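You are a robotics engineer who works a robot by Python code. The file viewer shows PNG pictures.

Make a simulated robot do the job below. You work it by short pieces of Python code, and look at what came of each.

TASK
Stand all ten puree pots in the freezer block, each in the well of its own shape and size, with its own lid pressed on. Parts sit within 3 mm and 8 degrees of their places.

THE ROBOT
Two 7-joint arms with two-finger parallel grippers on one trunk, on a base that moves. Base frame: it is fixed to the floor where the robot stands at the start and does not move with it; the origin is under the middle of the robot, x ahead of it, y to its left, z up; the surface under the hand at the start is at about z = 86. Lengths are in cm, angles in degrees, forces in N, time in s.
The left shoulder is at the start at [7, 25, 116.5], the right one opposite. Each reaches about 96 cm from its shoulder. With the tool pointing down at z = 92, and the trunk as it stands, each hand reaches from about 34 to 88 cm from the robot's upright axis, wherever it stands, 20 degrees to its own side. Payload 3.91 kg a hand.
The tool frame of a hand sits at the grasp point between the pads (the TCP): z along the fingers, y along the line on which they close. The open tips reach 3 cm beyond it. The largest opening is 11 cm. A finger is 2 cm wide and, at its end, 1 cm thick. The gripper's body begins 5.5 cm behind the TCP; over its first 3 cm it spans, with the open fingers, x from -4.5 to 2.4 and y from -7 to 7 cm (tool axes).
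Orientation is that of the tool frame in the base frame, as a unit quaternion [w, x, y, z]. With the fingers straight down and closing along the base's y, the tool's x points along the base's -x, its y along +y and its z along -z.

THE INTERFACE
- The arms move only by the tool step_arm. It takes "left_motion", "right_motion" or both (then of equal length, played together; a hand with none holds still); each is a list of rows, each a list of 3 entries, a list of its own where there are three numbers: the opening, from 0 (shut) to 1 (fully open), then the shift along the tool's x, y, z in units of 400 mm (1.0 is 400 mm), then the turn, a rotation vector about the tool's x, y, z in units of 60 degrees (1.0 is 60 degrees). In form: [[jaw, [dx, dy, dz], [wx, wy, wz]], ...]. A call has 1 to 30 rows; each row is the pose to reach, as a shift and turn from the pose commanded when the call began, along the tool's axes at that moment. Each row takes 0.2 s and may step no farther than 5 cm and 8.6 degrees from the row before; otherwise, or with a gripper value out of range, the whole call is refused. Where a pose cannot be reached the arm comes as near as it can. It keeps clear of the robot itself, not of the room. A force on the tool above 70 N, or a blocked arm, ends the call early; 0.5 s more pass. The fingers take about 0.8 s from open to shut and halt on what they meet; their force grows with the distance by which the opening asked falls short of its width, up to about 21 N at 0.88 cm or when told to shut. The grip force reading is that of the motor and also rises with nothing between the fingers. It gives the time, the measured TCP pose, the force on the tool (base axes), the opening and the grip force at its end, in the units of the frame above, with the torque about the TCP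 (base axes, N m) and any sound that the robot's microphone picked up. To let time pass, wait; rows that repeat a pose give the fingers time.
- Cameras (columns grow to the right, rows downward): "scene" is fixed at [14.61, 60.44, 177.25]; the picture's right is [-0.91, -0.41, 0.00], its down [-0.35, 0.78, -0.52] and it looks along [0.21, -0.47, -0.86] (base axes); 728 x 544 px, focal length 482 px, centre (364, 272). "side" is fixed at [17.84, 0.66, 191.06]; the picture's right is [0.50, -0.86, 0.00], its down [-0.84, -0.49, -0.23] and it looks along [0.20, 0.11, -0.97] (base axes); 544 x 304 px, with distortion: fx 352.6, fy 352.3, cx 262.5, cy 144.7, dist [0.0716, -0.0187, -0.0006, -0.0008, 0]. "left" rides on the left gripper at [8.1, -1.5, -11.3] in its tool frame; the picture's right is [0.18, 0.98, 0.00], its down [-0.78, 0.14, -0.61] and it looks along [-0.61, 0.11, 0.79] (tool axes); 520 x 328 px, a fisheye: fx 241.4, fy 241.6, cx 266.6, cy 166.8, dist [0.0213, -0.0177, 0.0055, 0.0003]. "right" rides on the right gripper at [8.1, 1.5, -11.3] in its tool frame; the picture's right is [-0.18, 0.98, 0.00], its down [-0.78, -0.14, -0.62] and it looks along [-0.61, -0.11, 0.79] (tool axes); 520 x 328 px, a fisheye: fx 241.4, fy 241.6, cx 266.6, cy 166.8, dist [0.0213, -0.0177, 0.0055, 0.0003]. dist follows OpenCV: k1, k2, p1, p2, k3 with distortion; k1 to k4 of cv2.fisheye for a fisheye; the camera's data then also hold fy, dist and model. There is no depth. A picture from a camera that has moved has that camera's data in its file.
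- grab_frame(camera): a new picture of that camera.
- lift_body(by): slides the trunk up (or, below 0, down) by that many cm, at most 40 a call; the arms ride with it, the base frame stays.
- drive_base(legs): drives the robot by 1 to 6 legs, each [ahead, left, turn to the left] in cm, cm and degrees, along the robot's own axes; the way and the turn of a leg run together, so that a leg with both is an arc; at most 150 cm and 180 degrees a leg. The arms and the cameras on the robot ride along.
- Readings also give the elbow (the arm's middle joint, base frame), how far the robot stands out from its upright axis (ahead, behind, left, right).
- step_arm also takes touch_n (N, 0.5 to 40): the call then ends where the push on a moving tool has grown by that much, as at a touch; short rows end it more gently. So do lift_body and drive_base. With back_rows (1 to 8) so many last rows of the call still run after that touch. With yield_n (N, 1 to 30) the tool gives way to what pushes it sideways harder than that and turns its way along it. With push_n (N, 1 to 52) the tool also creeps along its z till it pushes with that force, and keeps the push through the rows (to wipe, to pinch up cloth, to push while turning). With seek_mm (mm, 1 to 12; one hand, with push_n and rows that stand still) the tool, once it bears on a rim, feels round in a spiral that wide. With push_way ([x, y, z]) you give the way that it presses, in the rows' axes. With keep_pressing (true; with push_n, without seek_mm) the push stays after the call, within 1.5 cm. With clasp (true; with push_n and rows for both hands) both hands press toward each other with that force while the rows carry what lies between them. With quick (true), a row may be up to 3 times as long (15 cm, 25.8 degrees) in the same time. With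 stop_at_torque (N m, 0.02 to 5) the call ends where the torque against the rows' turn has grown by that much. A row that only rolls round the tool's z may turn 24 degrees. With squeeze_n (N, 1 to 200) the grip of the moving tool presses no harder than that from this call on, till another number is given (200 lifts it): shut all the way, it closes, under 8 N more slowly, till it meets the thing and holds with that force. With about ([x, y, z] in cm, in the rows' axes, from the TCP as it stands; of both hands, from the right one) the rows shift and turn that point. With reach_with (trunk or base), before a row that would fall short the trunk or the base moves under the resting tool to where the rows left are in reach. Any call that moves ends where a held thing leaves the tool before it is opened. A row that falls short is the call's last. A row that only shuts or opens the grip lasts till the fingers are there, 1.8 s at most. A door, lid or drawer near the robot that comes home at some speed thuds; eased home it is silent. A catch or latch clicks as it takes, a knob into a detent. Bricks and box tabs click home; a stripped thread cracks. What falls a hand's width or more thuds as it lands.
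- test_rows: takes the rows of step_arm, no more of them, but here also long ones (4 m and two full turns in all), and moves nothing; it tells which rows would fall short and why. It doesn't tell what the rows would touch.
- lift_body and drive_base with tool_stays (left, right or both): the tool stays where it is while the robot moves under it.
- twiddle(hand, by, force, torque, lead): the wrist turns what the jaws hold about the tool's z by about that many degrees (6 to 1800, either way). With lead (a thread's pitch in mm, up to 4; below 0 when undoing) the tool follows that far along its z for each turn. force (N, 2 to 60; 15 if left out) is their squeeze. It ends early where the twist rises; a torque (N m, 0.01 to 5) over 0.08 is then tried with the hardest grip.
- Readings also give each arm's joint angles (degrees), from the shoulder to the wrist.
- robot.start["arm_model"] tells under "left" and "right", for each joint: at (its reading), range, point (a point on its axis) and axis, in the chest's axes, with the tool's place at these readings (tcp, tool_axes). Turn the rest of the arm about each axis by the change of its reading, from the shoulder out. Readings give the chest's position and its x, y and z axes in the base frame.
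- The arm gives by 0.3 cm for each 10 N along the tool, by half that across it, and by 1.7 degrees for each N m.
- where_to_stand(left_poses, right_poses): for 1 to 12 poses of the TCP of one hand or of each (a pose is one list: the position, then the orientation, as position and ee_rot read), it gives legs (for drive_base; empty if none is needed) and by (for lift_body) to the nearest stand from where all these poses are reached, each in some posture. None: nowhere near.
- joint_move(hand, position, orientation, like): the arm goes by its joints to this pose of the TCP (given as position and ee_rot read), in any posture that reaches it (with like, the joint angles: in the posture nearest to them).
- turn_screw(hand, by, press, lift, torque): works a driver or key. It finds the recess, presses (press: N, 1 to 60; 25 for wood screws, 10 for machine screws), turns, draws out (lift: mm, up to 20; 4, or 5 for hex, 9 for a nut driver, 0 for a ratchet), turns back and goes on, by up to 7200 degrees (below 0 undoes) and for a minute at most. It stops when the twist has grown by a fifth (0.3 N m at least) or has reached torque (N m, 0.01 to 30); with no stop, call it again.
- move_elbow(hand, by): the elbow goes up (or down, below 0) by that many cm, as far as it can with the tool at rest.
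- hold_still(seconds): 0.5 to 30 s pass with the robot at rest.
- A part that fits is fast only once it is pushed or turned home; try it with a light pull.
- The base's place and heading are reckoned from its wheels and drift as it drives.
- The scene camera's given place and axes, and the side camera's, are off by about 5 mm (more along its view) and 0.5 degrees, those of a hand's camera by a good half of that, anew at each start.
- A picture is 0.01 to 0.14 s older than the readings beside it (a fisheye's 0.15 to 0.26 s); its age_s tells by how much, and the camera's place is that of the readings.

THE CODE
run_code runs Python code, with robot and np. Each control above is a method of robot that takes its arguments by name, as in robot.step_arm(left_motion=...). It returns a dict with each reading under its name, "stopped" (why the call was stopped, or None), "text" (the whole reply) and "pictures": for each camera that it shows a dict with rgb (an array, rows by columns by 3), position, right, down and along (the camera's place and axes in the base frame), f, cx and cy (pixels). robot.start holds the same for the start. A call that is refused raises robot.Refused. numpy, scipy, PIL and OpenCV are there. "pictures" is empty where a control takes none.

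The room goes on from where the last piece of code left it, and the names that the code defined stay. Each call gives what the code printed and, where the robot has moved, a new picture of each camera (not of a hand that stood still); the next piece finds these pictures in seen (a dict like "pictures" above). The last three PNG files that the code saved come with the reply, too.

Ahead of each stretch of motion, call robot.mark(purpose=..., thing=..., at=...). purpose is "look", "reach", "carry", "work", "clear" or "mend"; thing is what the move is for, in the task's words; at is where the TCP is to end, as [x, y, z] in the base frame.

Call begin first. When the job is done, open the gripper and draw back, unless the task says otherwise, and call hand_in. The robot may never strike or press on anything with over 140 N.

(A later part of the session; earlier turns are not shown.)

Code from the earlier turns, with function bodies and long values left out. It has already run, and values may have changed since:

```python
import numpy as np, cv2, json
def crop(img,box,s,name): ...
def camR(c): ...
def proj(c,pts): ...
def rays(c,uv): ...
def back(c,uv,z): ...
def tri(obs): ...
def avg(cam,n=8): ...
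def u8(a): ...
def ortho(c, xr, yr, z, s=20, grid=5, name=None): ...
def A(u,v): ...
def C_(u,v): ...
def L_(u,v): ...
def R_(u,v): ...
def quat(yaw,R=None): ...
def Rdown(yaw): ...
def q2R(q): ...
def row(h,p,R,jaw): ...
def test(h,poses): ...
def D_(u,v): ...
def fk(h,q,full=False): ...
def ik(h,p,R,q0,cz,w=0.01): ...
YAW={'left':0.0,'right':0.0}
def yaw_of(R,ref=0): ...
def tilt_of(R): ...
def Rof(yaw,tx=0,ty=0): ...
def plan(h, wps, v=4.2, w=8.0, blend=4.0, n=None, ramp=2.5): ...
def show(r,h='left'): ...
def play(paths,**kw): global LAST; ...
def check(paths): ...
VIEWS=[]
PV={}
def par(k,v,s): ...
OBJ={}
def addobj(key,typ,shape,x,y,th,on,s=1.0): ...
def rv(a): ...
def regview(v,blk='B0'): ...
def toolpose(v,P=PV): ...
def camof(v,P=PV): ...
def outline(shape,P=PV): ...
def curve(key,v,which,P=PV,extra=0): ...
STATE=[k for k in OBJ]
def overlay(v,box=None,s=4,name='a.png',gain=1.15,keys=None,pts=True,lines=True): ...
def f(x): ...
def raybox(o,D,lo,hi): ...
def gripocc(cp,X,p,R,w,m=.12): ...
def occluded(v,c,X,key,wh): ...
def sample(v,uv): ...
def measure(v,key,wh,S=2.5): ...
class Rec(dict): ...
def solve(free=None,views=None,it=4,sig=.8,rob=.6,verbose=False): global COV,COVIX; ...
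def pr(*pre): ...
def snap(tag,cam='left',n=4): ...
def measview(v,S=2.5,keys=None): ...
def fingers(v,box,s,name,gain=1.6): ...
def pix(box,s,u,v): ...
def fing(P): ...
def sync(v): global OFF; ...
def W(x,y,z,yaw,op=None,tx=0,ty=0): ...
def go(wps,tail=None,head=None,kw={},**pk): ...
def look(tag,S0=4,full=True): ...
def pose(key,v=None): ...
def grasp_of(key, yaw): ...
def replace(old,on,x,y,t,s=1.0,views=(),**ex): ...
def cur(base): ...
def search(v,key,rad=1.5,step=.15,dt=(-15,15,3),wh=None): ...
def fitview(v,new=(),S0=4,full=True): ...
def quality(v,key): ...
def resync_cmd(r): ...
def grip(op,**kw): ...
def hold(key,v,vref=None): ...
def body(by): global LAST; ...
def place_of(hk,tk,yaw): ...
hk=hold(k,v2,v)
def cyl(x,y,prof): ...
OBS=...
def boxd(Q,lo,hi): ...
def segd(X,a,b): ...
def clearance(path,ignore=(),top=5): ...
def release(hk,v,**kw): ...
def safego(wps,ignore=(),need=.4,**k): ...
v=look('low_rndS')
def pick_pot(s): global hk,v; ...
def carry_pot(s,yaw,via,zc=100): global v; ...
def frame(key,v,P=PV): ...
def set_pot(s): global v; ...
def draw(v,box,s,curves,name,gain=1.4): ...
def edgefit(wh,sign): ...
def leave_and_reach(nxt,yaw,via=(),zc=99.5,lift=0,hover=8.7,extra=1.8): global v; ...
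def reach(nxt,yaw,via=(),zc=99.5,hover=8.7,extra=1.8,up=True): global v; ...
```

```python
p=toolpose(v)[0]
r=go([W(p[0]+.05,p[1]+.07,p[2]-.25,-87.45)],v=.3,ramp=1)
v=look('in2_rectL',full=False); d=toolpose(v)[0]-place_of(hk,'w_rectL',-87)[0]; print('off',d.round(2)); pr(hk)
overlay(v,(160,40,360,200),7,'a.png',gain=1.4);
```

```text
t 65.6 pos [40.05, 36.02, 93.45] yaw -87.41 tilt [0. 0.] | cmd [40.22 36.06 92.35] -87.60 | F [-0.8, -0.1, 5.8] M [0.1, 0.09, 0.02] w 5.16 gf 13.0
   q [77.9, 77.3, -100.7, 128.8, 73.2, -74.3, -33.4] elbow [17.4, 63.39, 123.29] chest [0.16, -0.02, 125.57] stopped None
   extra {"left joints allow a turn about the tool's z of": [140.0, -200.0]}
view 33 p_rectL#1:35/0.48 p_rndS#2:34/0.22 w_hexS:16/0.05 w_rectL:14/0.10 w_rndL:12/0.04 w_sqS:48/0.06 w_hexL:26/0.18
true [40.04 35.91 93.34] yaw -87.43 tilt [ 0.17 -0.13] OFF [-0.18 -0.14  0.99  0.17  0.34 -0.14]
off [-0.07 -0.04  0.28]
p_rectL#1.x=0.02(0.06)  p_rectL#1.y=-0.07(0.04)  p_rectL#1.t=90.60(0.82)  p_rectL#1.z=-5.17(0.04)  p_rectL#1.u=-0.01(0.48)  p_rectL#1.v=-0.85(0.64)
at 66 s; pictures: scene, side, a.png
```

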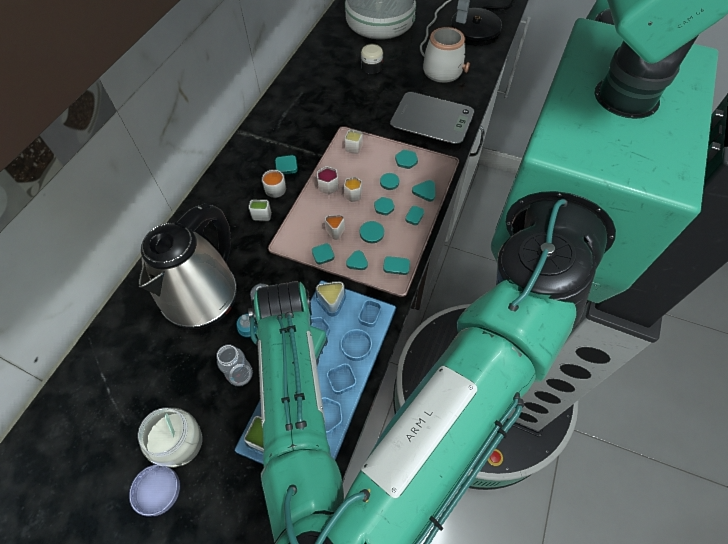

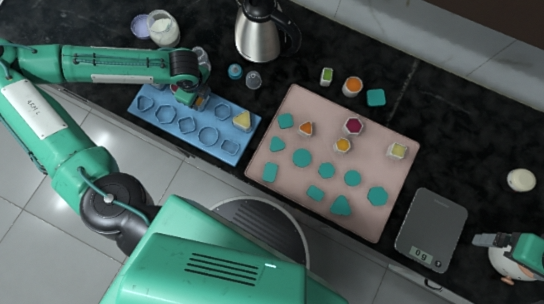

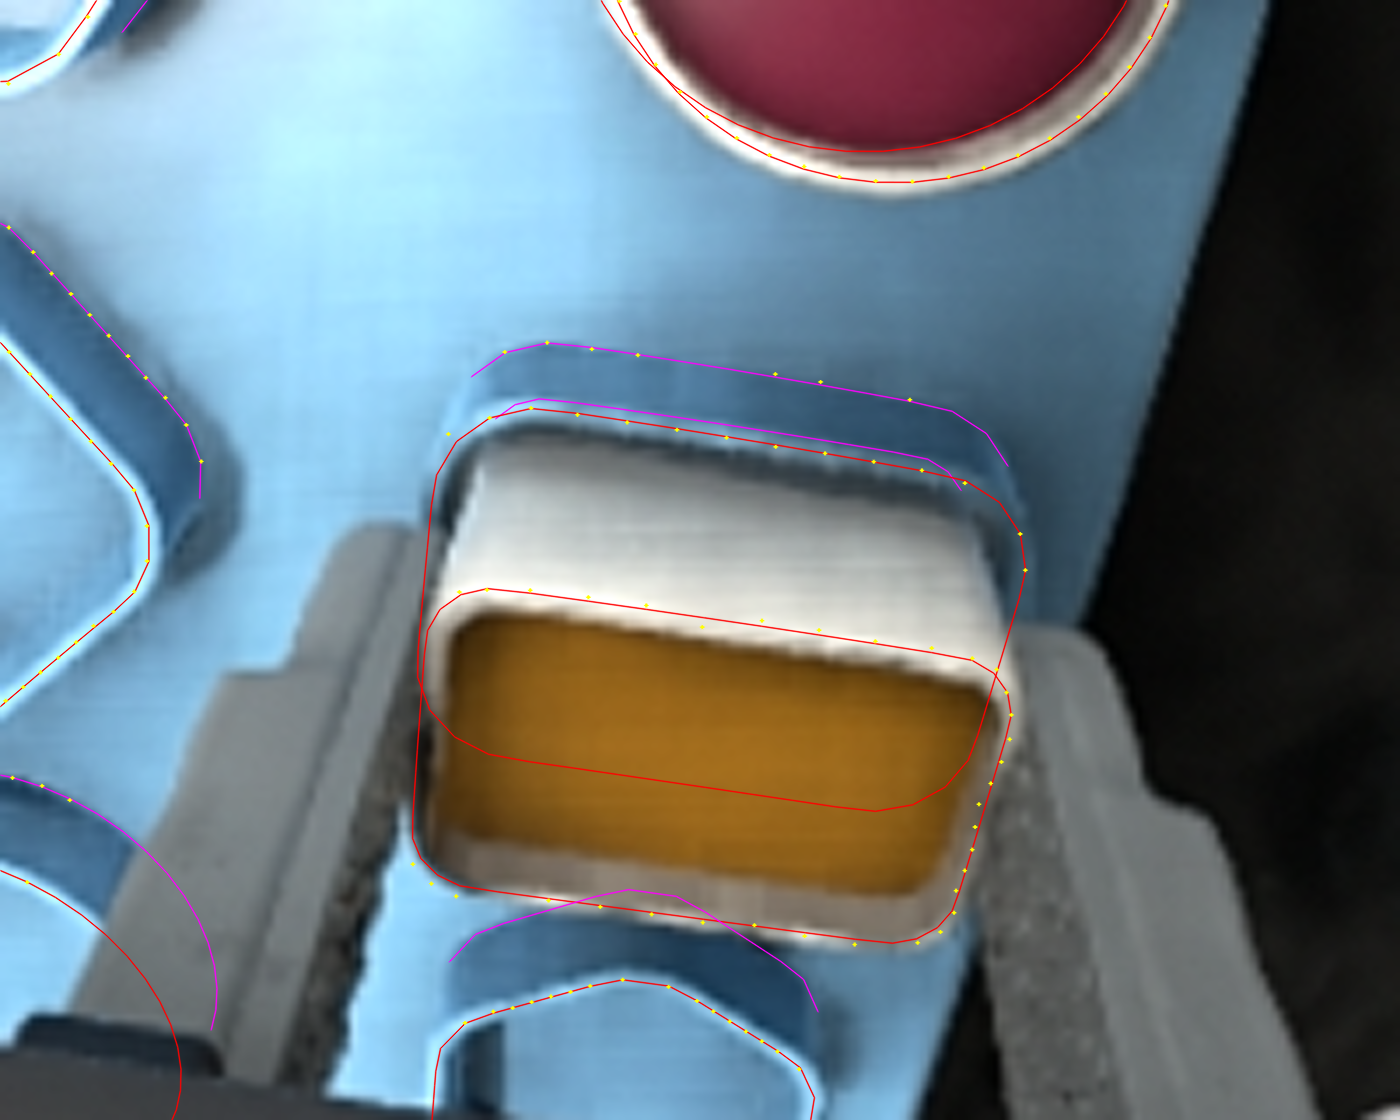

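```python
OFF=np.array([-.08,-.01,.6,.07,.03,.1])
def set_pot(s):
    global v,OFF
    p,yaw=place_of(hk,'w_'+s,YAW['left']); assert np.linalg.norm(p[:2]-toolpose(v)[0][:2])<.7 and quality(v,hk)[0]>=15
    keep=OFF.copy()
    r=go([W(p[0],p[1],p[2]+2.0,yaw),W(p[0],p[1],p[2]+PV['fz']-.22,yaw)],v=.5,ramp=1.5,kw=dict(touch_n=8))
    v=look('in_'+s,full=False); d=toolpose(v)[0]-place_of(hk,'w_'+s,yaw)[0]-[0,0,PV['fz']]; print('off the seat',d.round(2))
    if r['stopped'] is None: OFF=keep
    assert d[2]<.25 and np.linalg.norm(d[:2])<.2
leave_and_reach('p_hexS',-78)
pick_pot('hexS')
carry_pot('hexS',-87,[])
```

```text
t 67.0 pos [40.07, 36.07, 93.5] yaw -87.41 tilt [-0.08  0.08] | cmd [40.22 36.06 92.35] -87.60 | F [-0.7, 0.2, -0.4] M [0.01, -0.02, 0.0] w 6.38 gf 0.0
   q [77.9, 77.4, -100.6, 128.9, 73.4, -74.4, -33.4] elbow [17.35, 63.37, 122.86] chest [0.24, -0.01, 125.51] stopped None
   extra {'left_mean force': [-0.01, 0.3, -0.11], 'right_mean force': [0.22, 0.07, -0.01], "left joints allow a turn about the tool's z of": [140.0, -200.0]}
released at [-0.06 -0.02  0.28] 0.7 deg from the well
clear: finger-p_rectL#2 0.4@2, finger-p_hexL 1.5@16, finger-p_hexS 1.8@16, finger-w_rectL 2.3@2, body-bottle 3.1@2 | end q [ 80.   8. -95.  97.  79. -85.  12.] elbow [ 47.  29. 118.]
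t 71.2 pos [49.19, -7.69, 95.21] yaw -77.82 tilt [ 0.18 -0.14] | cmd [49.22 -7.83 94.6 ] -77.73 | F [0.6, -0.3, -0.1] M [0.0, 0.01, 0.0] w 5.77 gf 0.1
   q [79.4, 9.0, -94.9, 96.8, 78.6, -84.9, 11.0] elbow [46.08, 29.17, 118.24] chest [0.33, -0.2, 125.5] stopped None
   extra {"left joints allow a turn about the tool's z of": [180.0, -170.0]}
view 34 p_rectS:41/0.13 p_hexL:21/0.09 p_hexS:39/0.20 p_rndL:48/0.13 l_rndL:7/0.55 l_hexS:44/0.17 l_rndS:21/0.12 l_rectS:46/0.24 l_triL:48/0.11 l_sqL:48/0.19
true [49.31 -7.76 95.12] yaw -77.81 tilt [0.16 0.02] OFF [ 0.08  0.07  0.51 -0.08  0.19  0.12]
(35, 0.2008816944050545) (array([49.13558972, -7.83360914]), np.float64(86.48028559820395), np.float64(-77.94819990105074), np.float64(3.9678591564967918))
t 73.1 pos [48.86, -7.87, 91.77] yaw -77.91 tilt [-0.31 -0.2 ] | cmd [49.05 -7.9  91.12] -77.87 | F [0.1, 0.2, 0.3] M [0.0, 0.01, -0.02] w 5.77 gf 0.0
   q [76.6, 8.6, -96.7, 95.6, 75.5, -82.5, 10.9] elbow [45.88, 29.07, 116.02] chest [0.33, -0.21, 125.51] stopped None
   extra {"left joints allow a turn about the tool's z of": [180.0, -180.0]}
view 35 p_rectS:9/0.17 p_hexL:20/0.24 p_hexS:45/0.34 p_rndL:48/0.11 l_rndL:7/0.59 l_hexS:47/0.24 l_rndS:15/0.12 l_rectS:48/0.19 l_triL:40/0.17 l_sqL:29/0.14
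true [48.93 -7.88 91.76] yaw -77.83 tilt [-0.3  -0.14] OFF [-0.12  0.02  0.64  0.04 -0.11 -0.02]
t 74.8 pos [48.96, -7.92, 91.83] yaw -77.82 tilt [-0.02  0.16] | cmd [49.05 -7.9  91.12] -77.87 | F [-0.3, 0.2, 0.8] M [-0.01, -0.01, -0.01] w 4.03 gf 12.7
   q [76.6, 8.5, -96.6, 95.3, 75.8, -82.7, 10.7] elbow [45.83, 28.82, 115.95] chest [0.33, -0.21, 125.5] stopped None
   extra {'left_mean force': [0.03, 0.11, 0.03], 'right_mean force': [-0.12, 0.02, -0.01], "left joints allow a turn about the tool's z of": [180.0, -180.0]}
width expected 3.97
view 36 p_rectS:8/0.05 p_hexL:25/0.13 p_hexS#1:35/0.18 p_rndL:48/0.08 l_rndL:6/0.50 l_hexS:47/0.21 l_rndS:20/0.13 l_rectS:48/0.24 l_triL:40/0.20 l_sqL:29/0.17
true [48.98 -7.96 91.75] yaw -77.90 tilt [-0.04  0.11] OFF [-0.07 -0.06  0.63 -0.03  0.15  0.23]
p_hexS#1.x=-0.04(0.05)  p_hexS#1.y=-0.03(0.04)  p_hexS#1.t=89.89(1.51)  p_hexS#1.z=-5.27(0.04)  p_hexS#1.u=0.15(0.47)  p_hexS#1.v=-0.30(0.58)
clear: finger-p_hexL 1.2@2, held-w_hexS 1.2@15, held-p_triL#3 2.1@13, held-p_hexL 2.2@2, held-w_triL 2.4@15 | end q [ 79.  68. -97. 133.  75. -80. -21.] elbow [ 24.  61. 122.]
t 79.1 pos [40.32, 28.57, 95.89] yaw -87.25 tilt [ 0.17 -0.16] | cmd [40.49 28.59 95.3 ] -87.27 | F [0.1, 0.3, 0.3] M [0.0, 0.0, 0.01] w 4.03 gf 13.0
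   q [79.1, 67.4, -97.8, 132.4, 74.5, -79.7, -20.5] elbow [23.7, 61.32, 122.14] chest [0.25, -0.12, 125.6] stopped None
   extra {"left joints allow a turn about the tool's z of": [150.0, -190.0]}
view 37 p_triL#3:13/0.12 p_rectL#2:36/0.09 p_hexS#1:36/0.42 w_hexS:21/0.17 w_rectS:26/0.10 w_rndL:48/0.09 w_sqS:26/0.12
true [40.43 28.64 95.95] yaw -87.19 tilt [ 0.07 -0.24] OFF [-0.07  0.05  0.65  0.09  0.22 -0.01]
p_hexS#1.x=-0.06(0.04)  p_hexS#1.y=-0.03(0.03)  p_hexS#1.t=89.98(1.11)  p_hexS#1.z=-5.27(0.03)  p_hexS#1.u=0.18(0.42)  p_hexS#1.v=-0.06(0.40)
(array([40.41017851, 28.50926502, 93.12917177]), np.float64(-87.34941086171197))
at 79 s; pictures: scene, left, side, b.png, a.png
```

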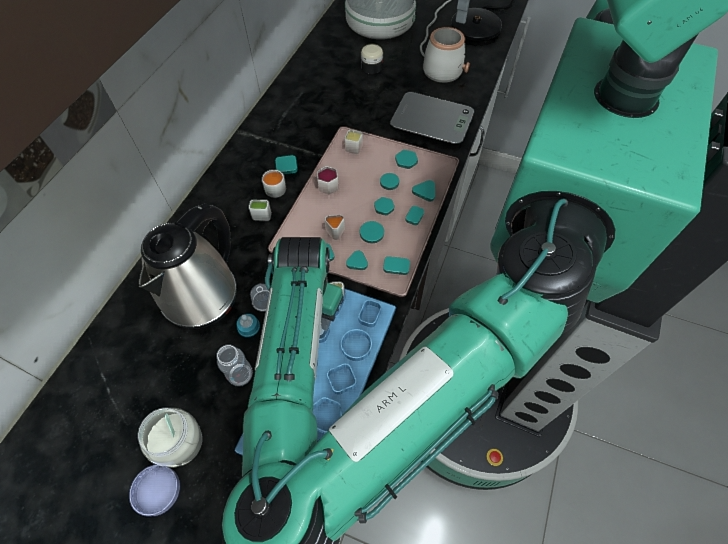

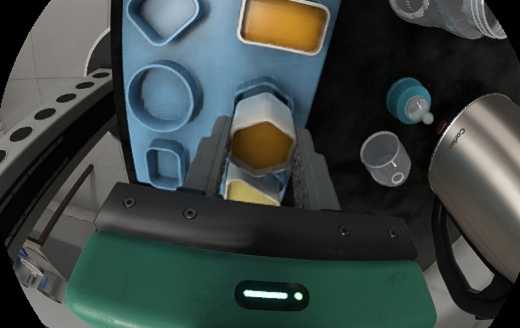

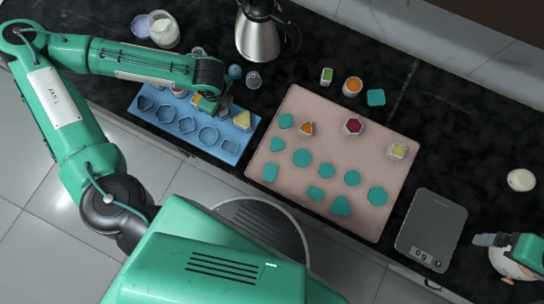

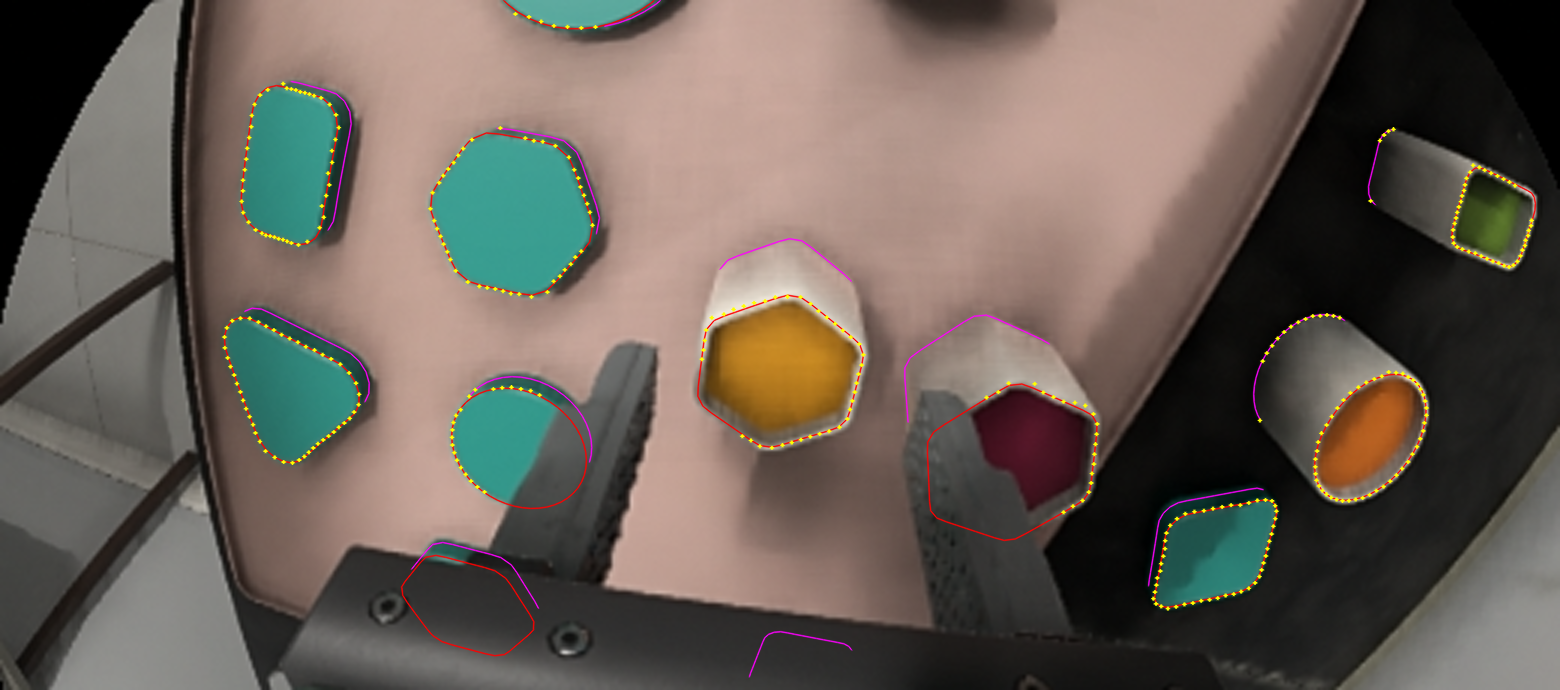

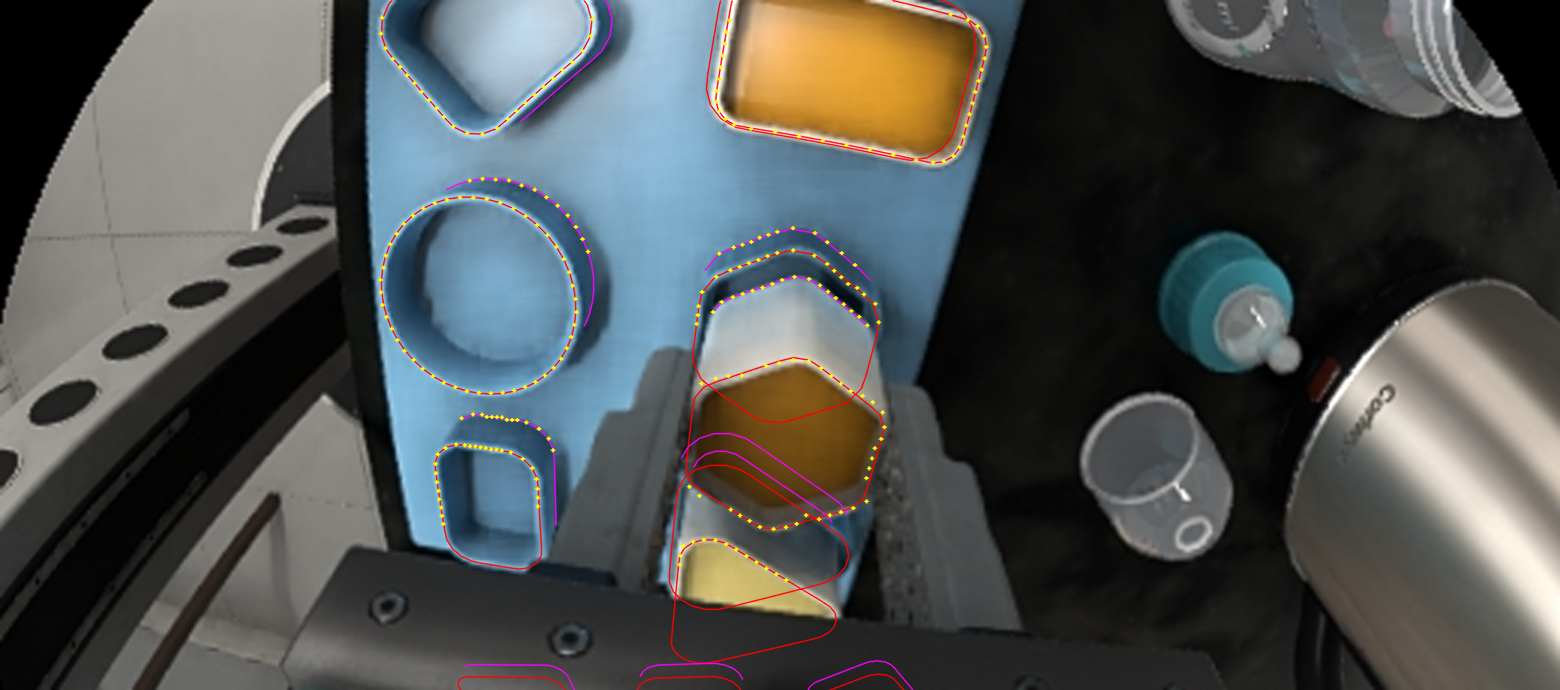

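```python
def finger_clear(xy,z,yaw,op,ignore=()):
    out=[]
    for k,X in list(OBS.items())+[(k,curve(k,VIEWS[-1],'top')[0]) for k in STATE if k not in ignore and OBJ[k]['on']!='hand']:
        Q=(X-[*xy,z])@Rdown(yaw); Qa=Q.copy(); Qa[:,1]=abs(Qa[:,1])
        out.append((round(float(min(boxd(Qa,[-1,op/2,-6],[1,op/2+1.05,3]).min(),boxd(Qa,[-1.2,op/2,-6],[1.2,op/2+1.6,.5]).min(),boxd(Q,[-4.7,-7,-13],[2.6,7,-5.5]).min())),2),k))
    return sorted(out)[:2]
for nm,yw in[('p_triS',-90),('p_hexL',0),('p_sqS',6),('p_rndL',-40),('p_rectS',-69)]:
    xy,z,yaw,wd=grasp_of(nm,yw); print(nm,round(yaw,1),round(wd,2),finger_clear(xy,z+5.15,yaw,wd+1.8,[nm]))
set_pot('hexS')
leave_and_reach('p_triS',-90)
pick_pot('triS')
carry_pot('triS',-27,[])
```

```text
p_triS -90.3 3.93 [(2.34, 'l_rndL'), (3.96, 'l_sqS')]
p_hexL 0.7 4.82 [(7.48, 'p_sqS'), (7.56, 'p_triS')]
p_sqS 6.2 3.79 [(7.5, 'p_hexL'), (9.79, 'l_rndS')]
p_rndL -40 5.11 [(2.99, 'l_sqL'), (3.44, 'p_rectS')]
p_rectS -69.0 4.23 [(4.61, 'p_rndL'), (6.89, 'handle')]
t 81.0 pos [40.32, 28.46, 93.39] yaw -87.25 tilt [ 0.17 -0.16] | cmd [40.48 28.46 92.48] -87.44 | F [-2.0, 2.7, 6.1] M [0.05, 0.08, 0.01] w 4.03 gf 12.7
   q [76.2, 66.3, -99.1, 130.9, 71.1, -77.5, -20.2] elbow [24.22, 60.83, 121.32] chest [0.36, 0.01, 125.72] stopped None
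   extra {"left joints allow a turn about the tool's z of": [150.0, -190.0]}
view 38 p_rectL#2:34/0.10 p_hexS#1:33/0.41 w_triL:11/0.06 w_hexS:15/0.08 w_rectS:18/0.07 w_rndL:48/0.10 w_sqS:26/0.13
true [40.34 28.45 93.38] yaw -87.21 tilt [ 0.12 -0.21] OFF [-0.14 -0.01  0.91  0.23  0.35 -0.22]
off the seat [-0.11 -0.09  0.03]
t 82.0 pos [40.31, 28.4, 93.23] yaw -87.25 tilt [ 0.24 -0.08] | cmd [40.48 28.46 92.48] -87.44 | F [0.3, -0.1, 0.5] M [0.0, -0.02, 0.0] w 5.22 gf 0.1
   q [76.2, 66.3, -99.0, 130.9, 71.1, -77.5, -20.1] elbow [24.22, 60.83, 121.32] chest [0.22, -0.03, 125.69] stopped None
   extra {'left_mean force': [-0.58, 0.63, 0.15], 'right_mean force': [0.29, -0.52, -0.02], "left joints allow a turn about the tool's z of": [150.0, -190.0]}
released at [-0.09 -0.07  0.25] -2.2 deg from the well
clear: finger-p_hexS#2 0.5@2, finger-p_triS 1.8@11, finger-w_hexS 2.6@2, finger-p_triL#3 3.8@3, finger-l_rndL 5.3@11 | end q [ 79.  25. -95. 110.  78. -84.  -5.] elbow [ 44.  40. 118.]
t 85.4 pos [48.42, 3.56, 95.06] yaw -90.16 tilt [-0.16  0.  ] | cmd [48.68  3.76 94.52] -90.38 | F [0.6, 0.6, 0.0] M [0.01, 0.0, 0.01] w 5.81 gf 0.0
   q [78.8, 25.4, -94.9, 109.7, 77.1, -84.0, -4.7] elbow [43.33, 40.24, 118.28] chest [0.34, -0.2, 125.69] stopped None
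   extra {"left joints allow a turn about the tool's z of": [160.0, -180.0]}
view 39 p_triS:42/0.18 p_rectS:48/0.18 p_rndL:34/0.09 l_sqS:35/0.41 l_triS:41/0.34 l_rndL:31/0.13 l_rectL:48/0.36 l_rectS:16/0.27
true [48.54  3.57 95.03] yaw -90.14 tilt [-0.25  0.07] OFF [-0.13 -0.19  0.51  0.24 -0.02  0.06]
(37, 0.17712140780390562) (array([48.60752861,  3.8072018 ]), np.float64(86.47749838753585), np.float64(-90.27185237413136), np.float64(3.9272843074779478))
t 87.2 pos [48.52, 3.96, 91.87] yaw -90.65 tilt [ 0.16 -0.16] | cmd [48.74  4.   91.12] -90.51 | F [-0.1, -0.5, -0.3] M [-0.01, 0.01, -0.01] w 5.81 gf 0.1
   q [76.3, 25.3, -96.8, 108.3, 73.7, -82.1, -5.7] elbow [42.76, 40.43, 116.76] chest [0.34, -0.2, 125.69] stopped None
   extra {"left joints allow a turn about the tool's z of": [170.0, -190.0]}
view 40 p_triS:37/0.21 p_rectS:48/0.10 p_rndL:22/0.08 l_sqS:38/0.37 l_triS:46/0.48 l_rndL:28/0.12 l_rectL:47/0.28
true [48.5   3.9  91.97] yaw -90.63 tilt [ 0.14 -0.2 ] OFF [-0.24 -0.1   0.85 -0.12  0.12 -0.14]
t 88.6 pos [48.49, 3.93, 91.89] yaw -90.65 tilt [ 0.08 -0.08] | cmd [48.74  4.   91.12] -90.51 | F [1.1, 1.0, 2.7] M [0.08, 0.01, -0.03] w 3.99 gf 12.6
   q [76.2, 25.2, -96.7, 108.2, 73.8, -82.2, -5.8] elbow [42.95, 40.11, 116.29] chest [0.33, -0.19, 125.69] stopped None
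   extra {'left_mean force': [-0.26, 0.1, 1.3], 'right_mean force': [-0.06, 0.02, -0.09], "left joints allow a turn about the tool's z of": [170.0, -190.0]}
width expected 3.93
view 41 p_triS#1:22/0.21 p_rectS:48/0.10 p_rndL:21/0.13 l_sqS:38/0.38 l_triS:46/0.38 l_rndL:38/0.11 l_rectL:47/0.38
true [48.54  3.9  91.83] yaw -90.70 tilt [ 0.05 -0.06] OFF [-0.2  -0.1   0.71 -0.19  0.03 -0.  ]
p_triS#1.x=0.13(0.05)  p_triS#1.y=-0.32(0.04)  p_triS#1.t=150.01(1.02)  p_triS#1.z=-5.48(0.04)  p_triS#1.u=0.14(0.47)  p_triS#1.v=-0.06(0.60)
clear: held-w_triS 1.2@18, held-l_sqS 2.1@2, held-p_triL#3 2.3@7, held-p_rectL#2 2.3@11, held-p_hexS#2 2.3@10 | end q [ 77. 106. -98. 130.  79. -72.  -2.] elbow [ -2.  64. 127.]
t 93.3 pos [30.8, 50.75, 96.05] yaw -27.07 tilt [ 0.08 -0.14] | cmd [31.01 50.79 95.44] -27.12 | F [-0.4, 0.0, -0.3] M [0.0, -0.02, 0.0] w 3.99 gf 12.4
   q [76.1, 105.6, -98.1, 129.7, 78.6, -71.0, -1.3] elbow [-1.56, 64.19, 127.68] chest [0.14, 0.07, 125.47] stopped None
   extra {"left joints allow a turn about the tool's z of": [170.0, -170.0]}
view 42 p_triS#1:41/0.38 l_hexS:9/0.23 l_rndS:9/0.62 l_hexL:18/0.30 l_rectL:48/0.21 l_rectS:43/0.22 l_triL:11/0.08 w_sqL:9/0.23 w_rectS:19/0.14 w_rndL:16/0.07 w_sqS:32/0.08 w_hexL:32/0.06 w_triS:15/0.11
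true [30.87 50.85 96.04] yaw -27.12 tilt [ 0.15 -0.15] OFF [-0.14  0.06  0.61  0.01  0.17 -0.15]
p_triS#1.x=0.11(0.04)  p_triS#1.y=-0.30(0.03)  p_triS#1.t=150.38(0.73)  p_triS#1.z=-5.46(0.04)  p_triS#1.u=0.20(0.42)  p_triS#1.v=-0.16(0.42)
(array([30.80165791, 50.64426992, 93.31390524]), np.float64(-27.637391007303165))
at 93 s; pictures: scene, left, side, b.png, a.png
```

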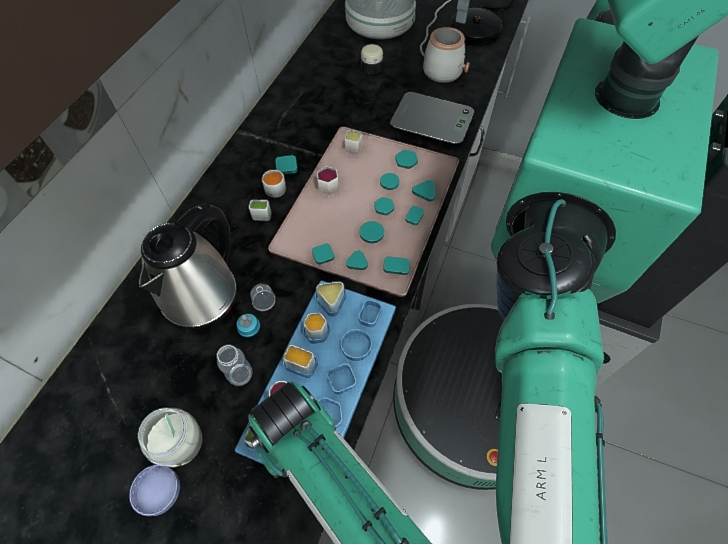

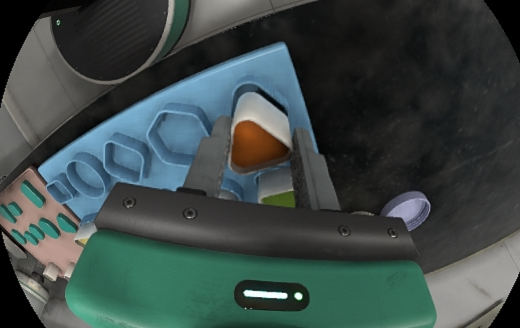

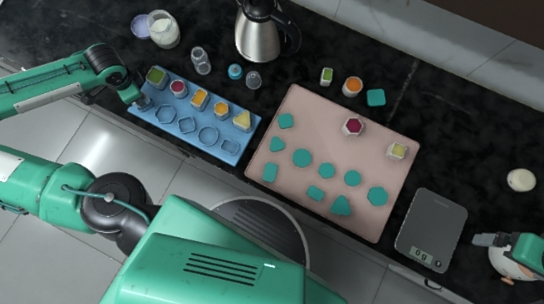

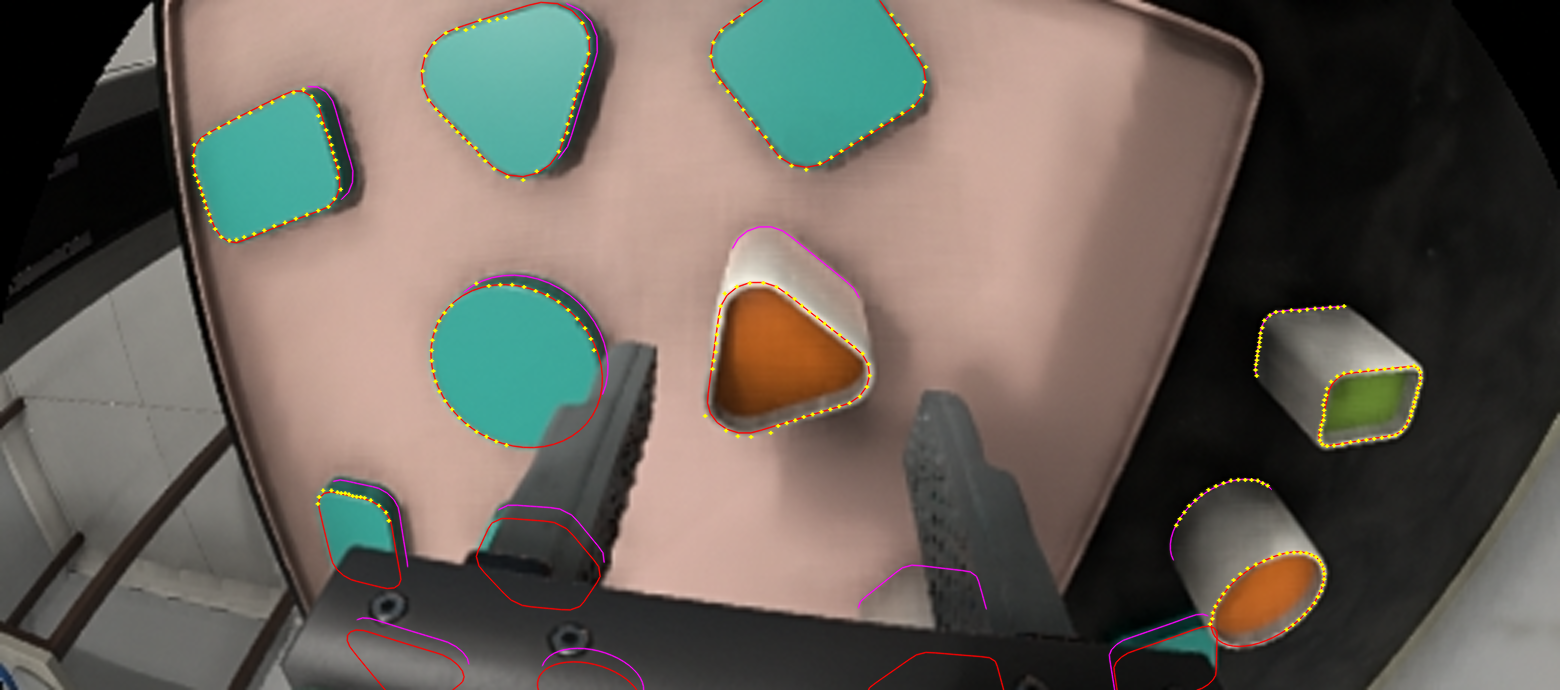

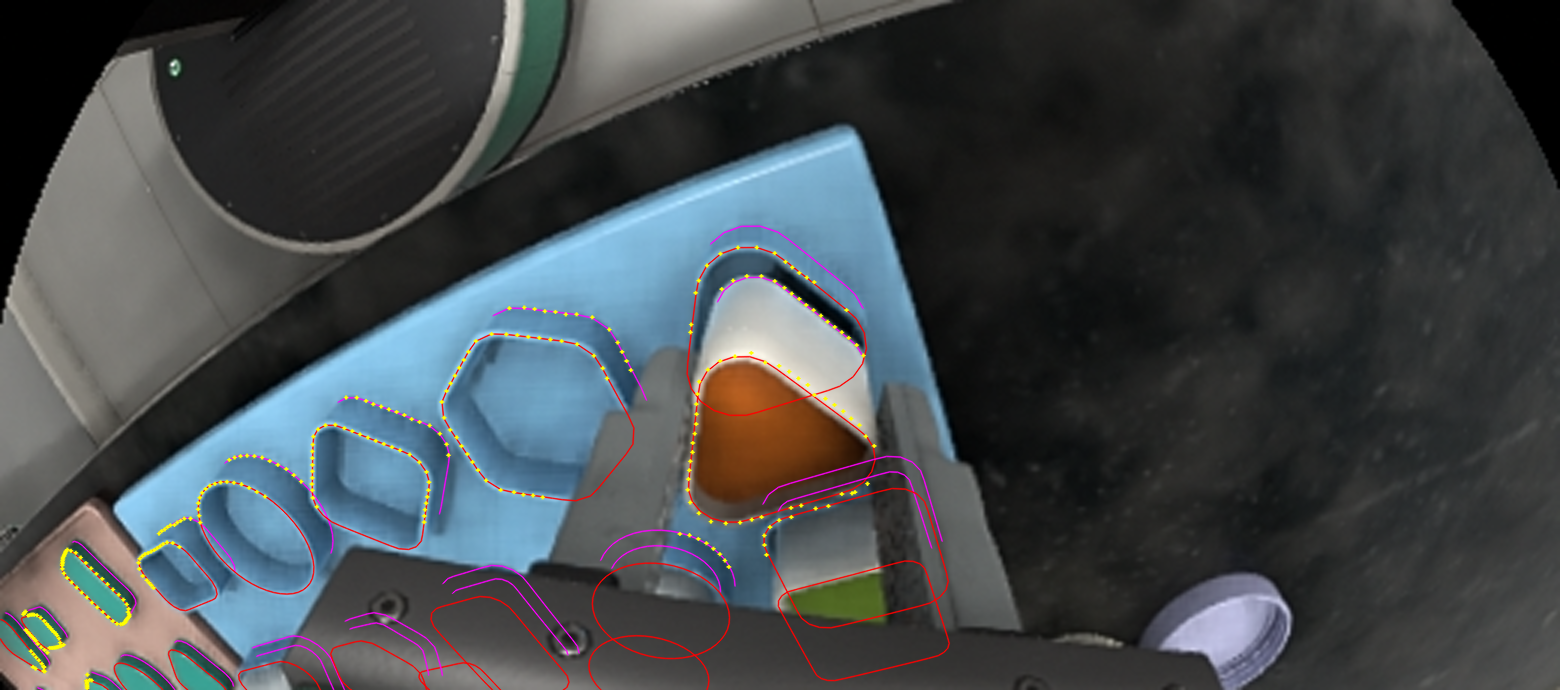

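```python
set_pot('triS')
leave_and_reach('p_hexL',0,lift=10)
pick_pot('hexL')
carry_pot('hexL',2,[])
```

```text
t 95.3 pos [30.82, 50.62, 93.62] yaw -27.66 tilt [-0.08  0.14] | cmd [30.94 50.58 92.7 ] -27.64 | F [-0.6, 1.8, 3.1] M [0.15, 0.03, -0.01] w 3.99 gf 12.5
   q [73.8, 103.6, -100.6, 128.2, 76.2, -67.2, -0.6] elbow [-0.15, 64.11, 127.21] chest [0.12, 0.04, 125.48] stopped None
   extra {"left joints allow a turn about the tool's z of": [170.0, -170.0]}
view 43 p_triS#1:43/0.33 l_rectL:39/0.19 l_rectS:22/0.07 w_sqL:6/0.09 w_rectS:16/0.12 w_rndL:10/0.07 w_sqS:17/0.05 w_hexL:25/0.06 w_triS:13/0.09
true [30.92 50.57 93.44] yaw -27.62 tilt [0.15 0.15] OFF [-0.02 -0.01  0.74  0.03  0.32  0.  ]
off the seat [ 0.15 -0.11 -0.09]
t 96.5 pos [30.8, 50.63, 93.58] yaw -27.66 tilt [-0.06  0.25] | cmd [30.94 50.58 92.7 ] -27.64 | F [0.1, 0.1, 0.0] M [0.0, 0.0, 0.0] w 5.18 gf 0.1
   q [73.7, 103.6, -100.5, 128.2, 76.1, -67.4, -0.5] elbow [-0.15, 64.11, 127.21] chest [0.15, 0.06, 125.47] stopped None
   extra {'left_mean force': [-0.15, 0.13, -0.36], 'right_mean force': [-0.03, 0.23, 0.03], "left joints allow a turn about the tool's z of": [170.0, -170.0]}
released at [ 0.13 -0.1   0.12] 0.2 deg from the well
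t 98.4 pos [30.86, 50.61, 103.39] yaw -27.66 tilt [-0.06  0.25] | cmd [ 30.94  50.58 102.7 ] -27.64 | F [0.7, -0.4, 0.8] M [0.02, -0.06, -0.02] w 5.18 gf 0.1
   q [73.7, 103.5, -100.5, 128.2, 76.1, -67.3, -0.4] elbow [-0.34, 64.19, 137.15] chest [0.21, 0.05, 135.55] stopped None
clear: finger-p_hexL 1.8@19, finger-p_triL#3 5.5@10, finger-p_hexS#2 5.9@9, finger-p_rectL#2 6.4@7, finger-p_rndS#2 7.1@5 | end q [ 70.   5. -94.  78.  72. -80.  76.] elbow [ 45.  27. 121.]
t 103.2 pos [56.05, -7.84, 95.19] yaw 0.80 tilt [-0.12  0.23] | cmd [56.07 -8.   94.55] 0.74 | F [-0.1, -0.1, -1.4] M [-0.01, 0.01, 0.0] w 6.69 gf 0.1
   q [69.5, 5.7, -94.1, 78.3, 70.9, -80.1, 75.8] elbow [44.36, 26.92, 121.22] chest [0.52, -0.38, 135.53] stopped None
   extra {"left joints allow a turn about the tool's z of": [250.0, -100.0]}
view 44 p_hexL:48/0.15 p_sqS:48/0.13 l_sqS:48/0.24 l_triS:16/0.10 l_sqL:8/0.10
true [56.07 -7.92 95.19] yaw 0.76 tilt [-0.    0.08] OFF [-0.    0.08  0.64  0.02  0.17 -0.07]
(47, 0.14569014695146654) (array([55.93425691, -7.929834  ]), np.float64(86.45481109705484), np.float64(0.6973083462065119), np.float64(4.814517091729787))
t 105.0 pos [55.77, -7.85, 91.7] yaw 0.80 tilt [-0.12  0.23] | cmd [55.94 -8.   90.97] 0.67 | F [0.4, 0.8, -0.6] M [0.05, -0.02, -0.01] w 6.69 gf 0.0
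   q [67.2, 4.8, -96.1, 75.3, 69.6, -77.0, 74.8] elbow [43.77, 26.55, 120.18] chest [0.53, -0.37, 135.55] stopped None
   extra {"left joints allow a turn about the tool's z of": [250.0, -130.0]}
view 45 p_hexL:41/0.26 p_sqS:48/0.12 l_sqS:47/0.43
true [55.84 -7.91 91.85] yaw 0.77 tilt [0.01 0.18] OFF [-0.09  0.09  0.88  0.1   0.18  0.11]
t 106.5 pos [55.79, -7.85, 91.71] yaw 0.80 tilt [0.11 0.34] | cmd [55.94 -8.   90.97] 0.67 | F [-1.0, -0.4, -0.7] M [0.02, 0.0, -0.05] w 4.87 gf 12.5
   q [67.2, 4.7, -96.0, 75.1, 69.7, -77.2, 74.7] elbow [43.72, 26.18, 119.92] chest [0.53, -0.38, 135.55] stopped None
   extra {'left_mean force': [0.18, 0.24, 0.52], 'right_mean force': [0.12, -0.03, -0.1], "left joints allow a turn about the tool's z of": [250.0, -130.0]}
width expected 4.81
view 46 p_hexL#1:34/0.15 p_sqS:48/0.10 l_sqS:45/0.35
true [55.84 -7.84 91.67] yaw 0.74 tilt [0.15 0.38] OFF [-0.1   0.17  0.7   0.06  0.32  0.31]
p_hexL#1.x=0.21(0.05)  p_hexL#1.y=0.02(0.04)  p_hexL#1.t=30.00(1.11)  p_hexL#1.z=-5.38(0.04)  p_hexL#1.u=-0.01(0.46)  p_hexL#1.v=-0.50(0.49)
clear: held-w_hexL 1.2@20, finger-p_triS#2 1.9@20, held-w_sqS 2.2@20, held-p_triL#3 2.4@12, held-p_hexS#2 2.4@13 | end q [  64.   92. -105.  131.   61.  -60.   50.] elbow [  8.  65. 134.]
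t 111.1 pos [30.89, 42.97, 95.91] yaw 2.75 tilt [0.11 0.  ] | cmd [30.99 42.74 95.33] 2.60 | F [-0.5, -0.4, -1.3] M [0.01, 0.01, 0.02] w 4.87 gf 12.7
   q [60.8, 90.6, -101.8, 130.2, 60.7, -59.7, 50.5] elbow [8.18, 65.14, 134.56] chest [0.17, -0.06, 135.46] stopped None
   extra {"left joints allow a turn about the tool's z of": [220.0, -120.0]}
view 47 p_triL#3:34/0.10 p_triS#2:40/0.10 p_hexL#1:39/0.17 p_rndL:13/0.20 l_sqS:30/0.17 l_triS:46/0.16 l_sqL:25/0.22 w_triL:19/0.15 w_hexS:19/0.08 w_rectL:9/0.04 w_rndS:5/0.20 w_rectS:48/0.10 w_rndL:48/0.09 w_sqS:48/0.07 w_hexL:18/0.13 w_triS:19/0.06
true [30.95 42.98 95.89] yaw 2.72 tilt [0.08 0.02] OFF [-0.04  0.25  0.57  0.12  0.4   0.33]
p_hexL#1.x=0.18(0.04)  p_hexL#1.y=0.03(0.03)  p_hexL#1.t=30.04(0.75)  p_hexL#1.z=-5.36(0.03)  p_hexL#1.u=-0.01(0.40)  p_hexL#1.v=-0.37(0.38)
(array([30.92582783, 42.90453591, 93.19981471]), np.float64(2.5966142839222996))
at 111 s; pictures: scene, right, left, side, b.png, a.png
```

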